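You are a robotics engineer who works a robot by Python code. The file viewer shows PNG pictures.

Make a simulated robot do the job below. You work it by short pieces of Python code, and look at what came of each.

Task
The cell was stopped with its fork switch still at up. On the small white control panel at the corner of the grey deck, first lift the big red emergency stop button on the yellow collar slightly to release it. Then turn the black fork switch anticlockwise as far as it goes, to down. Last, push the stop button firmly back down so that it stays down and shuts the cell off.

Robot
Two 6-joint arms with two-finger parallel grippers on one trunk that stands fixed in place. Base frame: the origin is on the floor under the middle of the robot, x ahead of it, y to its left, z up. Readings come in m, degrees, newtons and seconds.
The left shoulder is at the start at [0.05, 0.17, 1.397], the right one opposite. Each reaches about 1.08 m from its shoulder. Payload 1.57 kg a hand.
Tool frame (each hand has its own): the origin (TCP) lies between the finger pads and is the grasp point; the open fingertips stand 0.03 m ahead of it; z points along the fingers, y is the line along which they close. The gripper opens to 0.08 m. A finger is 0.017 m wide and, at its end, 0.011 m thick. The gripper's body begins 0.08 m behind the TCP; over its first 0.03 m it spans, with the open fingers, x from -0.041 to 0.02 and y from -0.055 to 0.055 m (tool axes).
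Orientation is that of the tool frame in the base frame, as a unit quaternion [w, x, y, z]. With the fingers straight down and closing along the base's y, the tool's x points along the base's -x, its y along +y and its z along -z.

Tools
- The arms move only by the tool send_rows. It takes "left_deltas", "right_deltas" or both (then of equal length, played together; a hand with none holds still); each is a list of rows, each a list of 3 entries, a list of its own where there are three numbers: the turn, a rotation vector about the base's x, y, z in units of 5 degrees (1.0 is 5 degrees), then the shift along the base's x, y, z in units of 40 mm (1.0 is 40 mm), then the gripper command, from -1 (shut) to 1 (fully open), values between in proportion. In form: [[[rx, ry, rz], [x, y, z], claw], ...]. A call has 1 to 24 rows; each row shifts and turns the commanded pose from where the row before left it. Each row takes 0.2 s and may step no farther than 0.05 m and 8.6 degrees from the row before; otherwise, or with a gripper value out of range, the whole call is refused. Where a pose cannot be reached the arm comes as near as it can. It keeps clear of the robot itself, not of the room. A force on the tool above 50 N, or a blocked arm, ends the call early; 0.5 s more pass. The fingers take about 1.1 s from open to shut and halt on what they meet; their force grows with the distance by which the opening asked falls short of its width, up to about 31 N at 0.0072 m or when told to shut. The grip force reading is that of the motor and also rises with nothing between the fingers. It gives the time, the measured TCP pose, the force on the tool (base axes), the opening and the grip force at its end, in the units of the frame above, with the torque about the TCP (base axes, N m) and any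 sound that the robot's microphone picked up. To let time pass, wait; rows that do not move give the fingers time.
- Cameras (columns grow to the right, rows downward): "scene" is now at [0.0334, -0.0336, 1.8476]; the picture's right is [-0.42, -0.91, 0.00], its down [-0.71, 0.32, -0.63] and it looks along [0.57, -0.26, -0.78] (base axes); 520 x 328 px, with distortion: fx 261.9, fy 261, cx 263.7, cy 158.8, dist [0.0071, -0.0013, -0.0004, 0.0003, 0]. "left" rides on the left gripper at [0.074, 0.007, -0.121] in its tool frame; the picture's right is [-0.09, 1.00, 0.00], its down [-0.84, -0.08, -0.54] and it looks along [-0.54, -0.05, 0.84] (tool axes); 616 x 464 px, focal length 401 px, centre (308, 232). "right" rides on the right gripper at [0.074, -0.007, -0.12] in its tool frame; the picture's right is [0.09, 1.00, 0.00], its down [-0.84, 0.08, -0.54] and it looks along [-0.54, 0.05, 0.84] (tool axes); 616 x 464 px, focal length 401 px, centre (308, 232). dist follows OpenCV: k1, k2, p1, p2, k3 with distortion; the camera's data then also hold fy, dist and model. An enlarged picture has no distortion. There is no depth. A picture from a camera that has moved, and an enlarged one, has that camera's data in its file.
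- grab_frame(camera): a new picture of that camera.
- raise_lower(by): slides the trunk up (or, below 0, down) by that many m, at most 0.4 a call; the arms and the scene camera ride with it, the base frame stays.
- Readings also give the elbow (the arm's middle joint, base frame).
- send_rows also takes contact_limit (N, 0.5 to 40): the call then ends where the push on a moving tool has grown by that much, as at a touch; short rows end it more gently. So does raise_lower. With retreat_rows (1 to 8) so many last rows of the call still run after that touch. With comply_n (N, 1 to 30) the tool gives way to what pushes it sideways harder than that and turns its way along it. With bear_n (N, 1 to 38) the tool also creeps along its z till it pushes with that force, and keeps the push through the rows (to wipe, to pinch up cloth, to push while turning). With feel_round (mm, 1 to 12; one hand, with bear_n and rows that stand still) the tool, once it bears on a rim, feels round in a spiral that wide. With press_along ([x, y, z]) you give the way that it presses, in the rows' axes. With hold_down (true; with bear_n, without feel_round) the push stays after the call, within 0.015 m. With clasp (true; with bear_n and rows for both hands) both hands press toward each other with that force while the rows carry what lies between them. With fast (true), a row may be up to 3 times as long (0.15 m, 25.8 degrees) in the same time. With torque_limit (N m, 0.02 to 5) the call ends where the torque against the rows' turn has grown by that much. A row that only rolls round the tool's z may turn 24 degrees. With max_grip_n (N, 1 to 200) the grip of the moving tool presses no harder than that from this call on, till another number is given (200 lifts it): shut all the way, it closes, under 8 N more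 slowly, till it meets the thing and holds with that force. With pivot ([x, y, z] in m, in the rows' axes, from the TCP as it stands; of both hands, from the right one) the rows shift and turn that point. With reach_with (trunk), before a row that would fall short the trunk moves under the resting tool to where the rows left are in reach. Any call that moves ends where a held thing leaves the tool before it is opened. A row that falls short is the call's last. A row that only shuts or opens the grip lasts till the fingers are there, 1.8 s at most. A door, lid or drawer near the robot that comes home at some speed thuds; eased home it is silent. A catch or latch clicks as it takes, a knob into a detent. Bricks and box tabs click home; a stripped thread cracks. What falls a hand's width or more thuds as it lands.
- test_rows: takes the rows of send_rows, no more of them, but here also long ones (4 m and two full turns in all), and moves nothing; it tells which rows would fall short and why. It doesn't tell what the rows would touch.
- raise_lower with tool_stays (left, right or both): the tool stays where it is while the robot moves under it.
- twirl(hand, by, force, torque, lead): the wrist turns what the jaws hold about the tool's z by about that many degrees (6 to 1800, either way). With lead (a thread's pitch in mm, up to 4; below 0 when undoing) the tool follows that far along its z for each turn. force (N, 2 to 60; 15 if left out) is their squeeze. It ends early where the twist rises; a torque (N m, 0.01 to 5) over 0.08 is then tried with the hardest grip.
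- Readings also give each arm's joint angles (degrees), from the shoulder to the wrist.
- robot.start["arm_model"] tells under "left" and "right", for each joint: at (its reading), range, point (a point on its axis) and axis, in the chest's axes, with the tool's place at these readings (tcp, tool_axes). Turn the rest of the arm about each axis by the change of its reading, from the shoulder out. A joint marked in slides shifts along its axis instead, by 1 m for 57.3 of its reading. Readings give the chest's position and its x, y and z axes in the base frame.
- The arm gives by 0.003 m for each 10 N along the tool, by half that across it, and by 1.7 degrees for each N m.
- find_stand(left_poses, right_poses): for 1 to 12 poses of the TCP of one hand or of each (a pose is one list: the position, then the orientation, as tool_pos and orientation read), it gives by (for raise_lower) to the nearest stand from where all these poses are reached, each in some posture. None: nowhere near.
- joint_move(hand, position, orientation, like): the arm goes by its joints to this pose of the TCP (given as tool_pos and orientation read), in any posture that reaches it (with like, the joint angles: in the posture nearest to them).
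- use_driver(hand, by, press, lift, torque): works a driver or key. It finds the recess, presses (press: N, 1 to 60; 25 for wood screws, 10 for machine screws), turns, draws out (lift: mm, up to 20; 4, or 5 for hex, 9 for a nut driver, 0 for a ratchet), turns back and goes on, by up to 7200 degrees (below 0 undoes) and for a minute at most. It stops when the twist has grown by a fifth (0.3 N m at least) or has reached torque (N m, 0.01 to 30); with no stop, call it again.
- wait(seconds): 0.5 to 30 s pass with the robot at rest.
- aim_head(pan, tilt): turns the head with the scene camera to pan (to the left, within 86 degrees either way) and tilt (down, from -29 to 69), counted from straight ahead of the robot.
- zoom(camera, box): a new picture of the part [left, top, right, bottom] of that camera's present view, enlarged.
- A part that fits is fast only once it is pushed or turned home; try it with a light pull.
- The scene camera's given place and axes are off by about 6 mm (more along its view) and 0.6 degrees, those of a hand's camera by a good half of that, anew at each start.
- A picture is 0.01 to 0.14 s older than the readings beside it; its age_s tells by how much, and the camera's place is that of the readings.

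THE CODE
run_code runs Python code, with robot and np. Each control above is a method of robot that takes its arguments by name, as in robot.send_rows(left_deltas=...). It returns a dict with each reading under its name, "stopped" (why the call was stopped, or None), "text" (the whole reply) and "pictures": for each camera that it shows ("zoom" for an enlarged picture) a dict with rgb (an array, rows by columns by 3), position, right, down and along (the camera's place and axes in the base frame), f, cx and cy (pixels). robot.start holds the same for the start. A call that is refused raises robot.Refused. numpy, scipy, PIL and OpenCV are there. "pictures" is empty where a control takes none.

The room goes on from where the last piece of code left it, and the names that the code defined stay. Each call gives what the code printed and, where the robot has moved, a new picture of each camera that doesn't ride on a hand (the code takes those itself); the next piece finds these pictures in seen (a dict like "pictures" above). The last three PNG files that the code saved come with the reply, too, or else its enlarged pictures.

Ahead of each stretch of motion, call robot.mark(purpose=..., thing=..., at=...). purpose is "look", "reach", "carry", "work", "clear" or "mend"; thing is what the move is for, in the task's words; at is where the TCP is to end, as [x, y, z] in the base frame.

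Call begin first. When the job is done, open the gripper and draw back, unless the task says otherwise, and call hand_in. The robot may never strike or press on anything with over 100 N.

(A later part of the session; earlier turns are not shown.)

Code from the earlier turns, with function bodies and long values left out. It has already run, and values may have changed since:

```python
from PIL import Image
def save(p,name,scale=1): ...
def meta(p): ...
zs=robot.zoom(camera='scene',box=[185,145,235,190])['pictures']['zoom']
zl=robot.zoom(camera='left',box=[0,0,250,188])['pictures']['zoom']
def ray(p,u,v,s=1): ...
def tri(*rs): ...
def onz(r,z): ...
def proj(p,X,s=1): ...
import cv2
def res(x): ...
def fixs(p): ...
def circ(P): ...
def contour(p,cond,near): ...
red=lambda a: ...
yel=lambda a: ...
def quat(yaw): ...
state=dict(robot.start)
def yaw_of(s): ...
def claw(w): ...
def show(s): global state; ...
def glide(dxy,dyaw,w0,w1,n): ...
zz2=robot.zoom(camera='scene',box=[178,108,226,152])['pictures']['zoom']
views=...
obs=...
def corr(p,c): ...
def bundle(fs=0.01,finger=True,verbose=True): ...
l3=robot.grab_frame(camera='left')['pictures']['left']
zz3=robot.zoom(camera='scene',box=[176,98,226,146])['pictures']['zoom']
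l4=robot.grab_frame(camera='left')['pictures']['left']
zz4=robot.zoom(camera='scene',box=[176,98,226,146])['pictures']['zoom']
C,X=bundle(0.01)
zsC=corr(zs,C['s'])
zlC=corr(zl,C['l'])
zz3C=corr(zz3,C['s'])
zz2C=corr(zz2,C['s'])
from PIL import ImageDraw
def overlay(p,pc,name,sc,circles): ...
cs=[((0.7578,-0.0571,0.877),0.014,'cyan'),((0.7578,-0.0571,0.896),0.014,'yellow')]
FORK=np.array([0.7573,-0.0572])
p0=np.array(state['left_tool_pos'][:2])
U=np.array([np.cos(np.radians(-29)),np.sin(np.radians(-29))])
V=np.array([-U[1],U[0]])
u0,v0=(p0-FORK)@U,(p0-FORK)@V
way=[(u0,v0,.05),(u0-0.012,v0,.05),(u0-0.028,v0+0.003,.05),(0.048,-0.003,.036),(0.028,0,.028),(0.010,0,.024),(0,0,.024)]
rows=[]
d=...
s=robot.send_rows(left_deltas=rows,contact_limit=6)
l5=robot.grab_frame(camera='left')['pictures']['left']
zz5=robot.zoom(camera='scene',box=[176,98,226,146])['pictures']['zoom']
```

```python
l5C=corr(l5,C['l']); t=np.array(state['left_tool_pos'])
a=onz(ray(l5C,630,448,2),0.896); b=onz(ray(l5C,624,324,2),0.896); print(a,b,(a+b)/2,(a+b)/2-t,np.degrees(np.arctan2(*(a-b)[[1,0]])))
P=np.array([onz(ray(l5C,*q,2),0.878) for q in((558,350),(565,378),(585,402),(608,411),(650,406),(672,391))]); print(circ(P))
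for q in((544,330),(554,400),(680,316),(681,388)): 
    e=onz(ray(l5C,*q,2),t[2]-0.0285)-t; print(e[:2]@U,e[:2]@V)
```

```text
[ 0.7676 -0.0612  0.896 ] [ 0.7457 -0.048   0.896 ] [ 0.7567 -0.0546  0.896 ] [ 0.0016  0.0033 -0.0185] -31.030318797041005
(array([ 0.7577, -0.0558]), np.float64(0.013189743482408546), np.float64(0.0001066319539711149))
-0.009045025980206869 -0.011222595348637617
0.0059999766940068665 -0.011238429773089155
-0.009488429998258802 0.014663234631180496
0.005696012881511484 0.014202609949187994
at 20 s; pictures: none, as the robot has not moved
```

```python
s=robot.send_rows(left_deltas=[[[0,0,-1/5],[0.0023/0.04,0.0007/0.04,0],claw(0.016)],[[0,0,0],[0,0,0],-1]]); show(s)
assert 0.003<s['left_grip_width']<0.012 and np.linalg.norm(s['left_ft_force'])<12
robot.mark(purpose='work',thing='black fork switch',at=list(s['left_tool_pos']))
steps=[4,6,7,7,7,7,6,5,4,3,2,2,1.5,1.5,1,1]
s=robot.send_rows(left_deltas=[[[0,0,d/5],[0,0,0],-1] for d in steps],torque_limit=0.35); show(s); print(s['text'])
l6=robot.grab_frame(camera='left')['pictures']['left']; save(l6,'l6.png',2)
zz6=robot.zoom(camera='scene',box=[176,98,226,146])['pictures']['zoom']; save(zz6,'zz6.png',2)
```

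```text
stopped None | t 20.7 pos [0.7578, -0.0574, 0.9139] yaw -29.7 F [-0.6, 0.9, 0.7] T [0.0, 0.01, 0.01] w 0.0078 gf 30.7 {}
stopped stopped in row 14 (left hand): the torque grew by the amount asked; the commanded pose is now the measured one | t 23.9 pos [0.7575, -0.0563, 0.9145] yaw 30.0 F [1.0, 0.5, 0.2] T [0.01, 0.1, -0.17] w 0.0079 gf 30.8 {'heard': 'click'}
time: 23.9
left_tool_pos: [0.7575, -0.0563, 0.9145]
left_orientation: [0.0, -0.259, 0.966, -0.001]
left_ft_force: [1.0, 0.5, 0.2]
left_ft_torque: [0.01, 0.1, -0.17]
left_grip_width: 0.0079
left_grip_force: 30.8
left_joint angles: [-17.8, 0.0, 9.1, 10.5, 0.1, -90.1, 47.9]
left_elbow: [0.6604, -0.0276, 1.1365]
right_tool_pos: [0.5108, -0.3493, 0.913]
right_orientation: [-0.001, 0.0, 1.0, 0.0]
right_ft_force: [-0.4, -0.4, 0.0]
right_ft_torque: [-0.01, 0.02, 0.0]
right_grip_width: 0.0798
right_grip_force: 0.1
right_joint angles: [21.2, 0.0, 3.0, 2.4, 0.0, -90.0, -21.2]
right_elbow: [0.4179, -0.3091, 1.1372]
left joints allow a turn about the tool's z of: [220.0, -120.0]
trunk travel left (down, up): [-0.64, 0.33]
chest position: [0.0006, -0.0014, 1.1345]
chest axes: [[1.0, 0.0, -0.0006], [0.0, 1.0, 0.0005], [0.0006, -0.0005, 1.0]]
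head pan, tilt: [-24.6, 51.2]
heard: click
stopped in row 14 (left hand): the torque grew by the amount asked; the commanded pose is now the measured one
at 25 s; pictures: scene, l6.png, zz6.png
```

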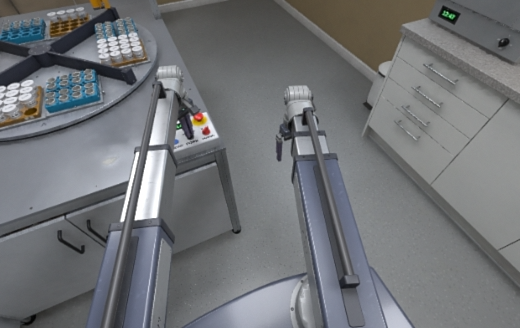

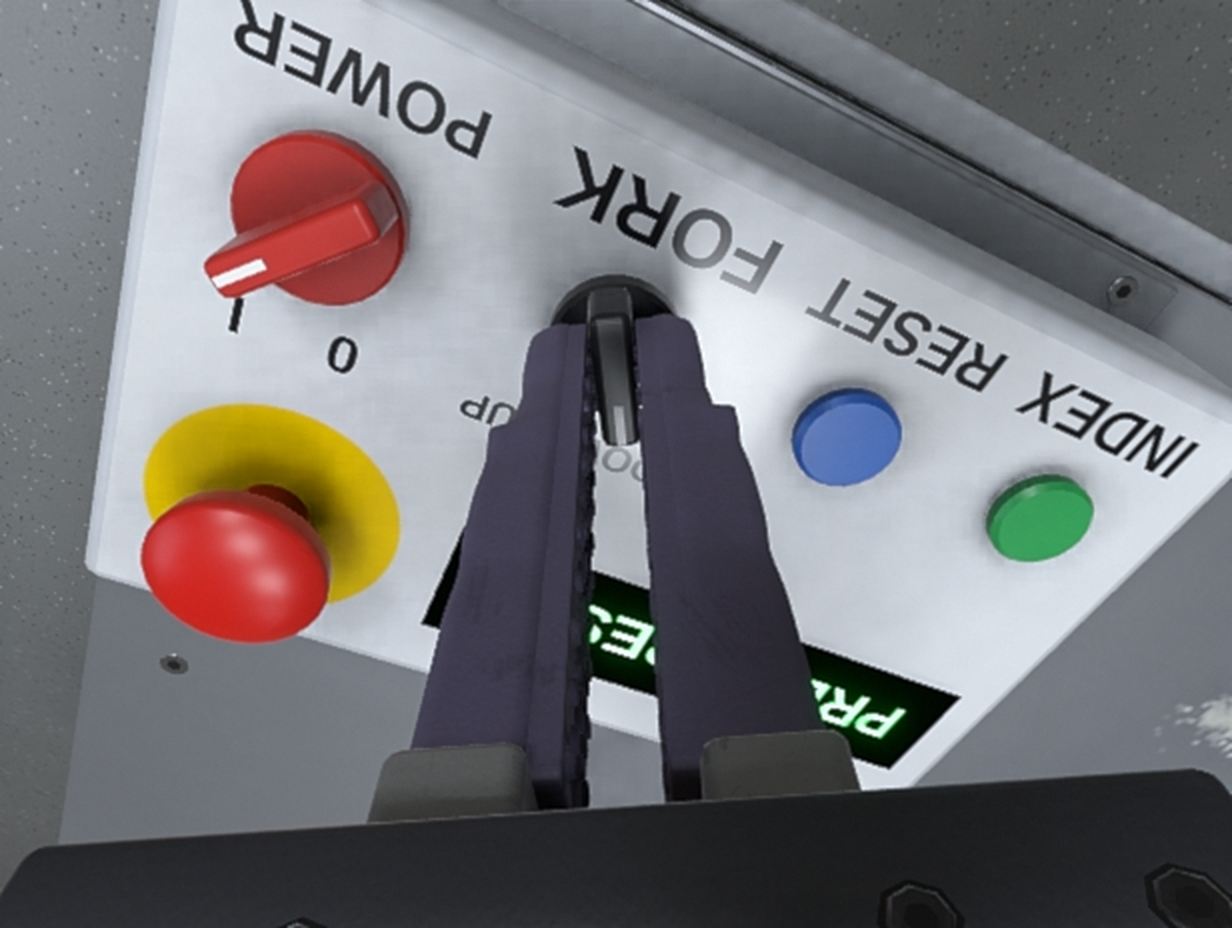

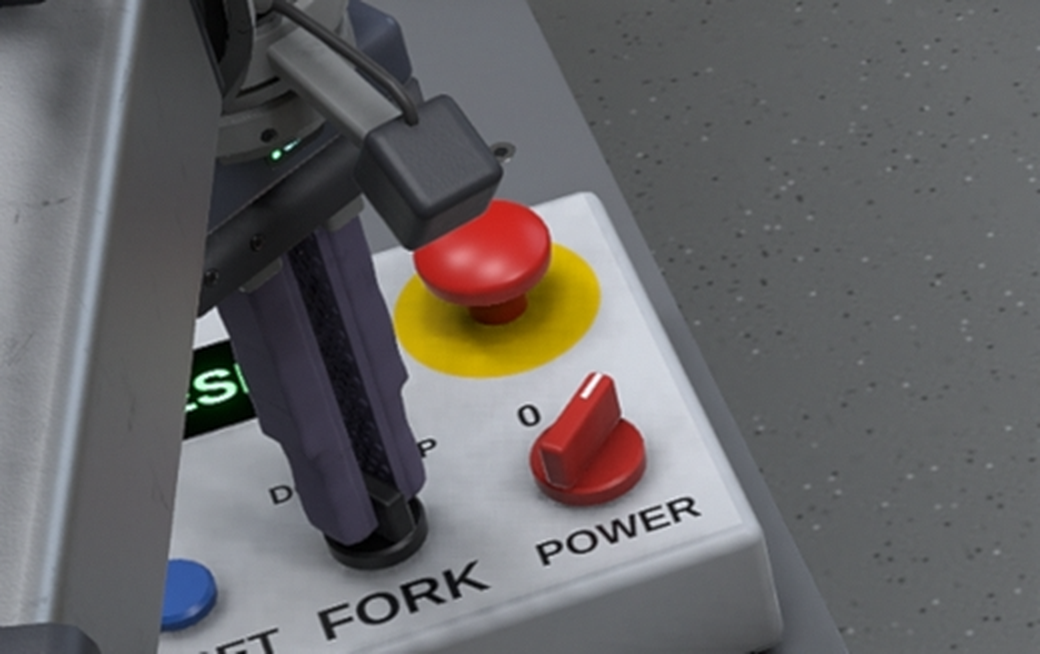

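```python
robot.mark(purpose='clear',thing='black fork switch',at=[0.7575,-0.0563,0.9465])
s=robot.send_rows(left_deltas=[[[0,0,0],[0,0,0],claw(0.022)]]); show(s)
assert s['left_grip_width']>0.018
s=robot.raise_lower(by=0.032); show(s)
STOP=np.array([0.8332,-0.1124])
robot.mark(purpose='reach',thing='red emergency stop button',at=[0.8332,-0.1124,0.9465])
s=robot.send_rows(left_deltas=glide(STOP-np.array(s['left_tool_pos'][:2]),0,0.0,0.0,5)); show(s)
l7=robot.grab_frame(camera='left')['pictures']['left']; save(l7,'l7.png',2)
zz7=robot.zoom(camera='scene',box=[176,98,226,146])['pictures']['zoom']; save(zz7,'zz7.png',2)
```

```text
stopped None | t 25.5 pos [0.7571, -0.057, 0.9157] yaw 30.0 F [0.4, -0.2, 1.0] T [-0.01, 0.03, -0.02] w 0.022 gf 0.0 {}
stopped None | t 26.6 pos [0.7568, -0.0569, 0.9455] yaw 30.0 F [0.4, -0.4, -0.1] T [0.01, -0.01, -0.03] w 0.022 gf 0.1 {}
stopped None | t 28.0 pos [0.8343, -0.1136, 0.9456] yaw 30.1 F [-0.7, 0.3, 0.8] T [-0.01, 0.01, 0.0] w 0.0 gf 24.1 {}
at 28 s; pictures: scene, l7.png, zz7.png
```

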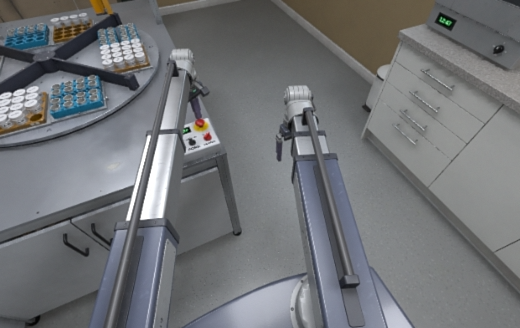

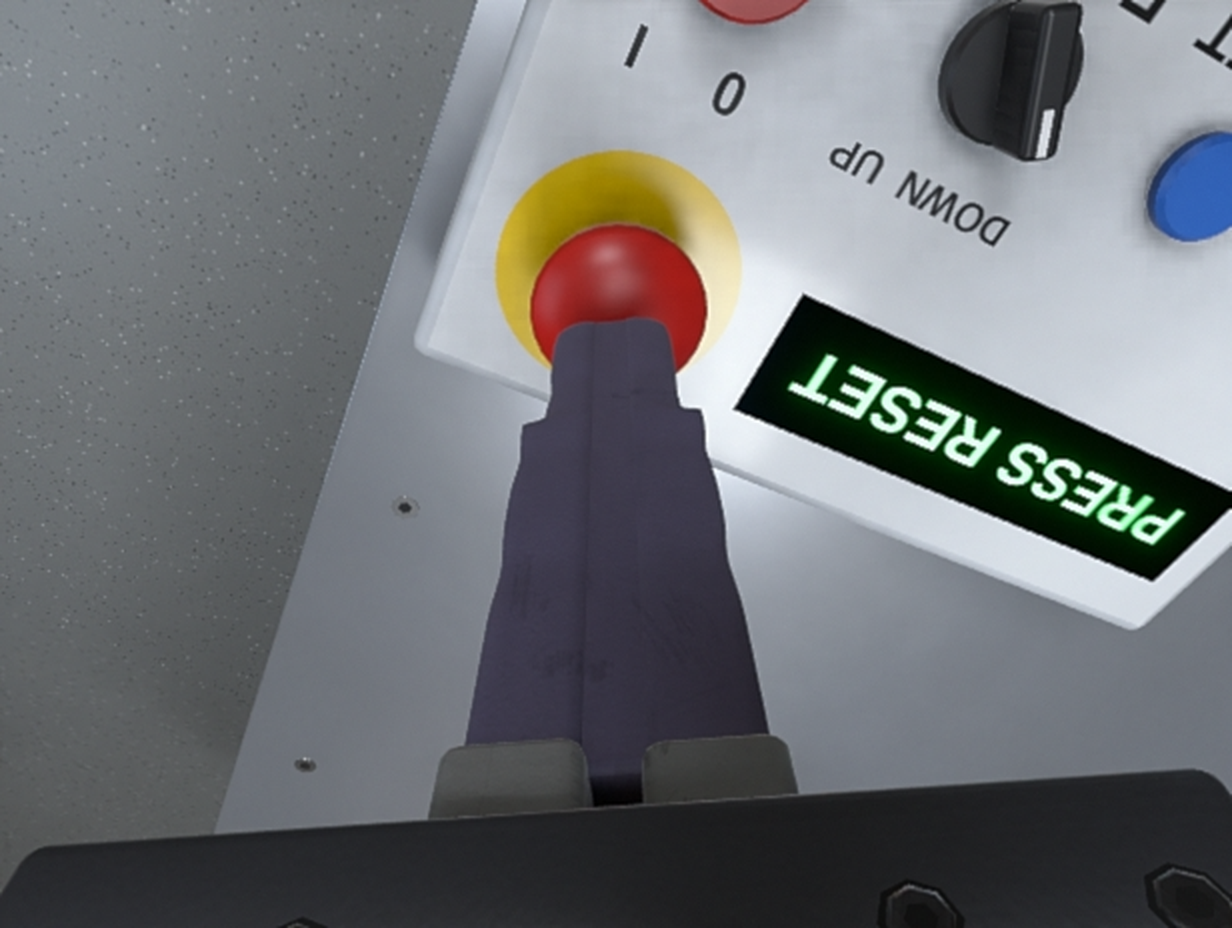

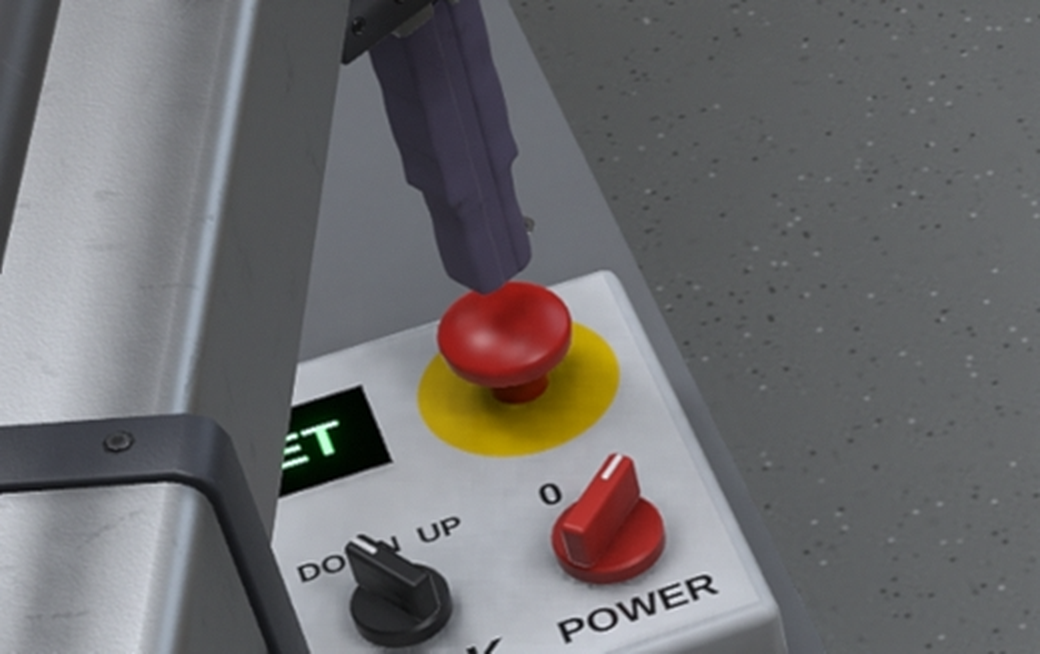

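```python
robot.mark(purpose='work',thing='red emergency stop button',at=[0.834,-0.113,0.921])
s=robot.raise_lower(by=-0.025,contact_limit=30); show(s)
l8=robot.grab_frame(camera='left')['pictures']['left']; save(l8,'l8.png',2)
zz8=robot.zoom(camera='scene',box=[176,98,226,146])['pictures']['zoom']; save(zz8,'zz8.png',2)
```

```text
stopped the force on the tool changed by as much as was asked; the commanded pose is now the measured one | t 30.5 pos [0.8351, -0.1138, 0.9247] yaw 30.1 F [0.7, 0.1, 22.5] T [-0.03, 0.02, 0.0] w 0.0 gf 24.2 {'heard': 'click'}
at 30 s; pictures: scene, l8.png, zz8.png
```

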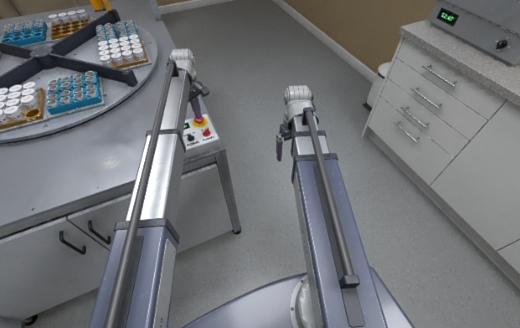

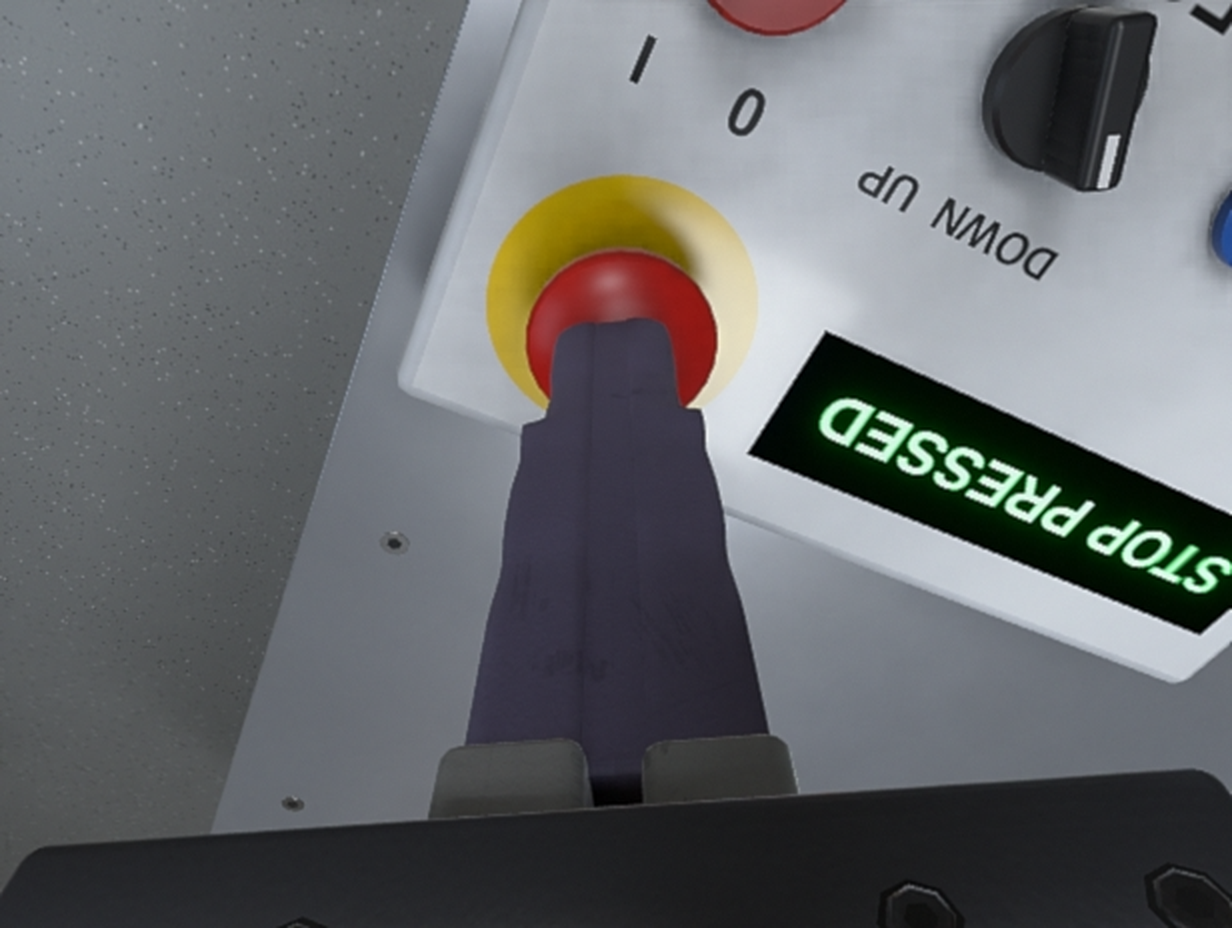

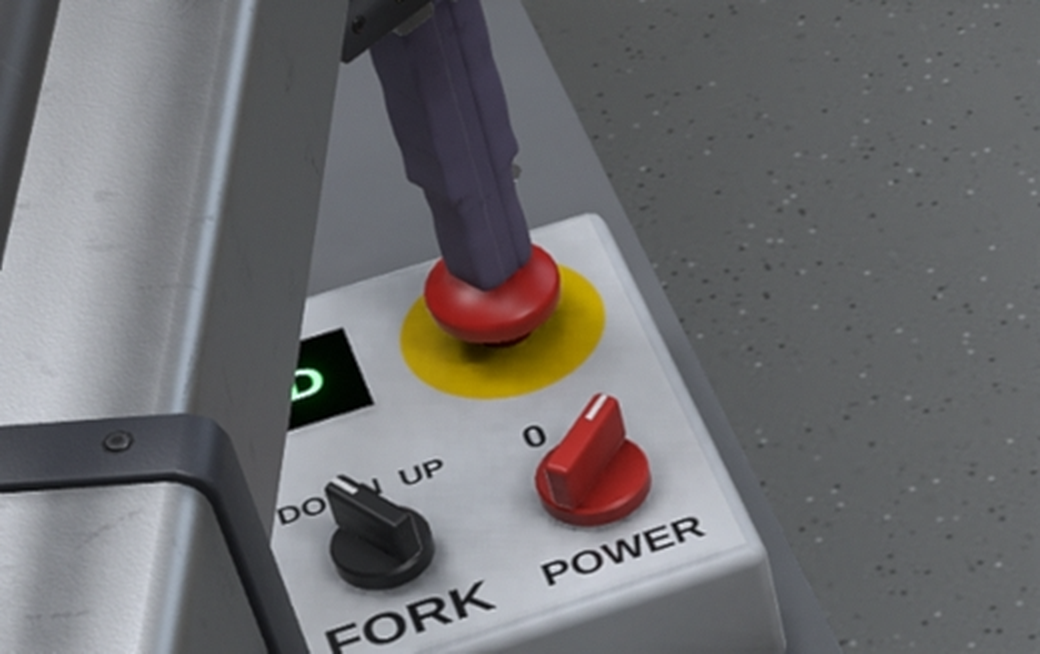

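```python
robot.mark(purpose='clear',thing='red emergency stop button',at=[0.834,-0.113,1.053])
s=robot.raise_lower(by=0.13); show(s)
s=robot.send_rows(left_deltas=[[[0,0,0],[0,0,0],1]]); show(s)
l9=robot.grab_frame(camera='left')['pictures']['left']; save(l9,'l9.png',2)
zz9=robot.zoom(camera='scene',box=[178,124,230,172])['pictures']['zoom']; save(zz9,'zz9.png',2)
for nm,p in (('start',zz2),('now',zz9)):
    pc=corr(p,C['s']); c=contour(p,red,np.array(proj(pc,X['stop']))); (u,v),_,_=cv2.fitEllipse(c.astype(np.float32))
    o,d=ray(pc,u,v); print(nm,o+d*(X['stop'][0]-o[0])/d[0])
```

```text
stopped None | t 32.6 pos [0.8358, -0.1145, 1.0519] yaw 30.1 F [-0.8, -0.1, -1.1] T [0.0, -0.01, 0.03] w 0.0 gf 24.1 {}
stopped None | t 33.9 pos [0.8367, -0.1137, 1.0525] yaw 30.0 F [0.3, 0.2, -0.3] T [-0.01, 0.02, -0.03] w 0.0799 gf 0.1 {}
start [ 0.8327 -0.1124  0.8872]
now [ 0.8327 -0.1124  0.8873]
at 34 s; pictures: scene, l9.png, zz9.png
```

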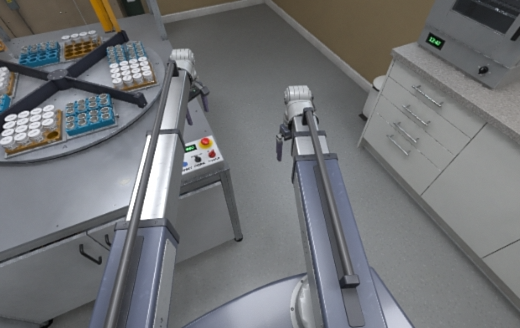

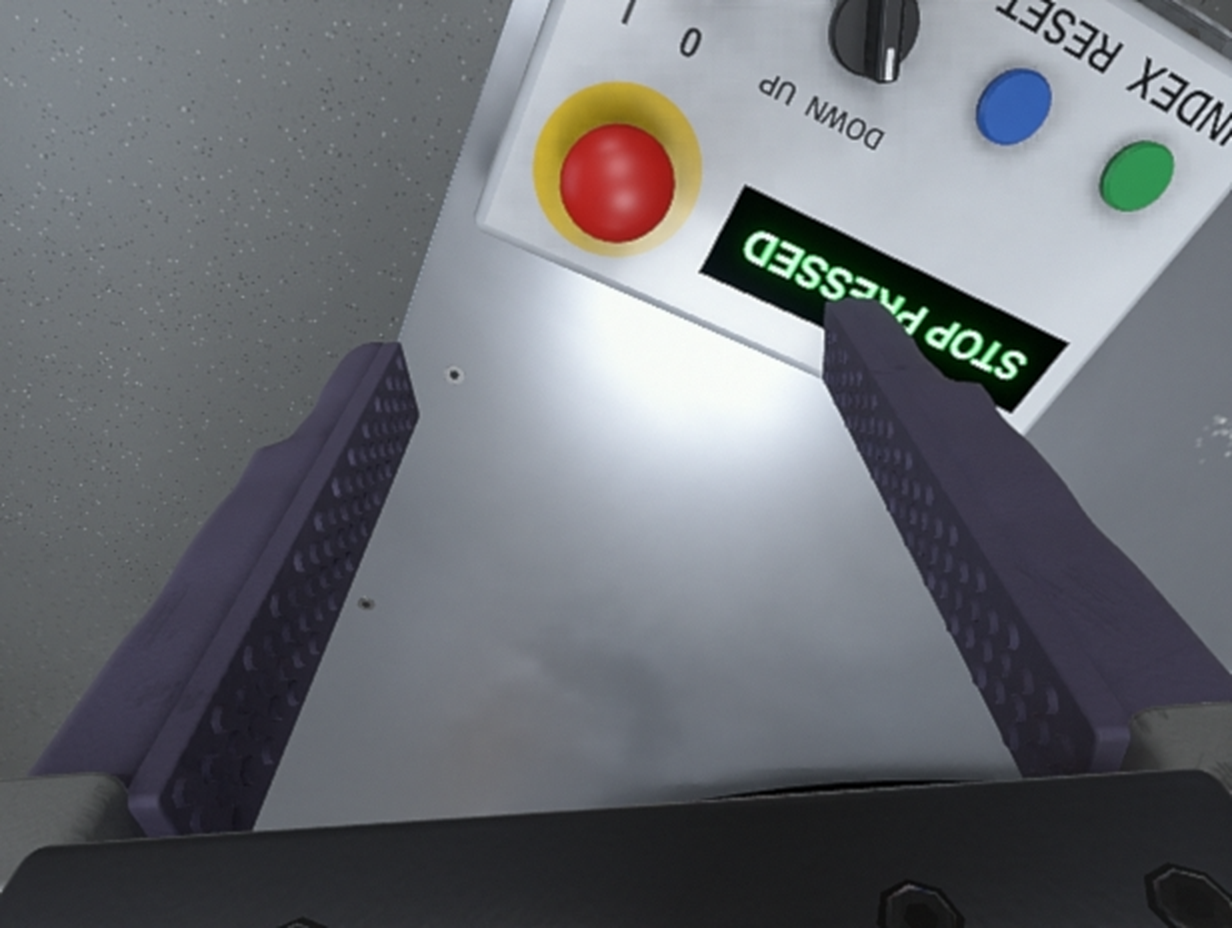

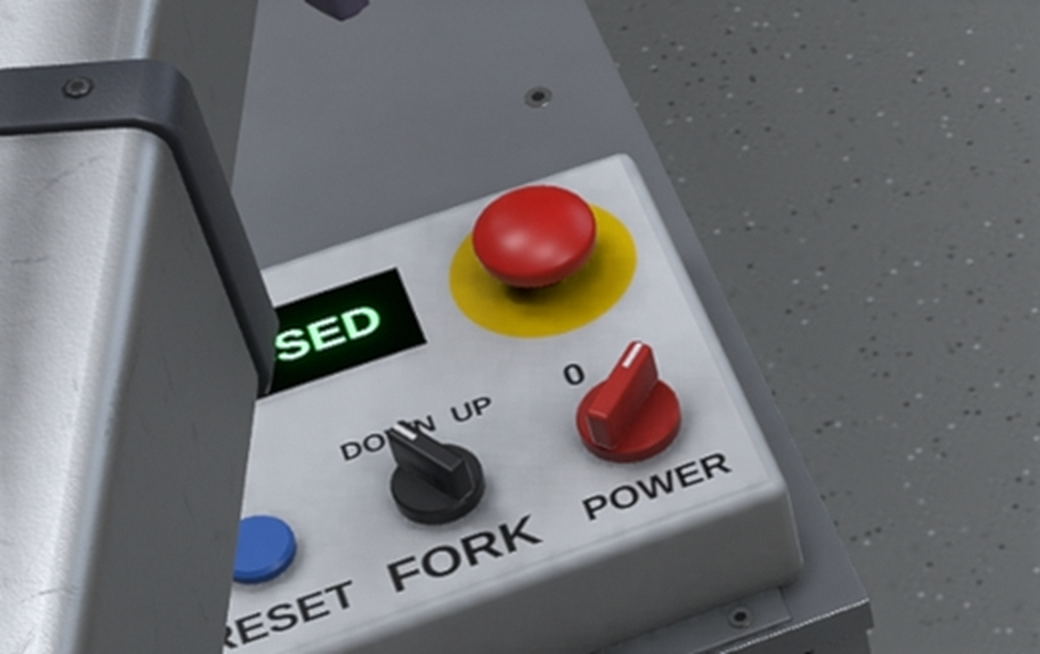

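Request:
hand_in()

```text
Handed in.
```

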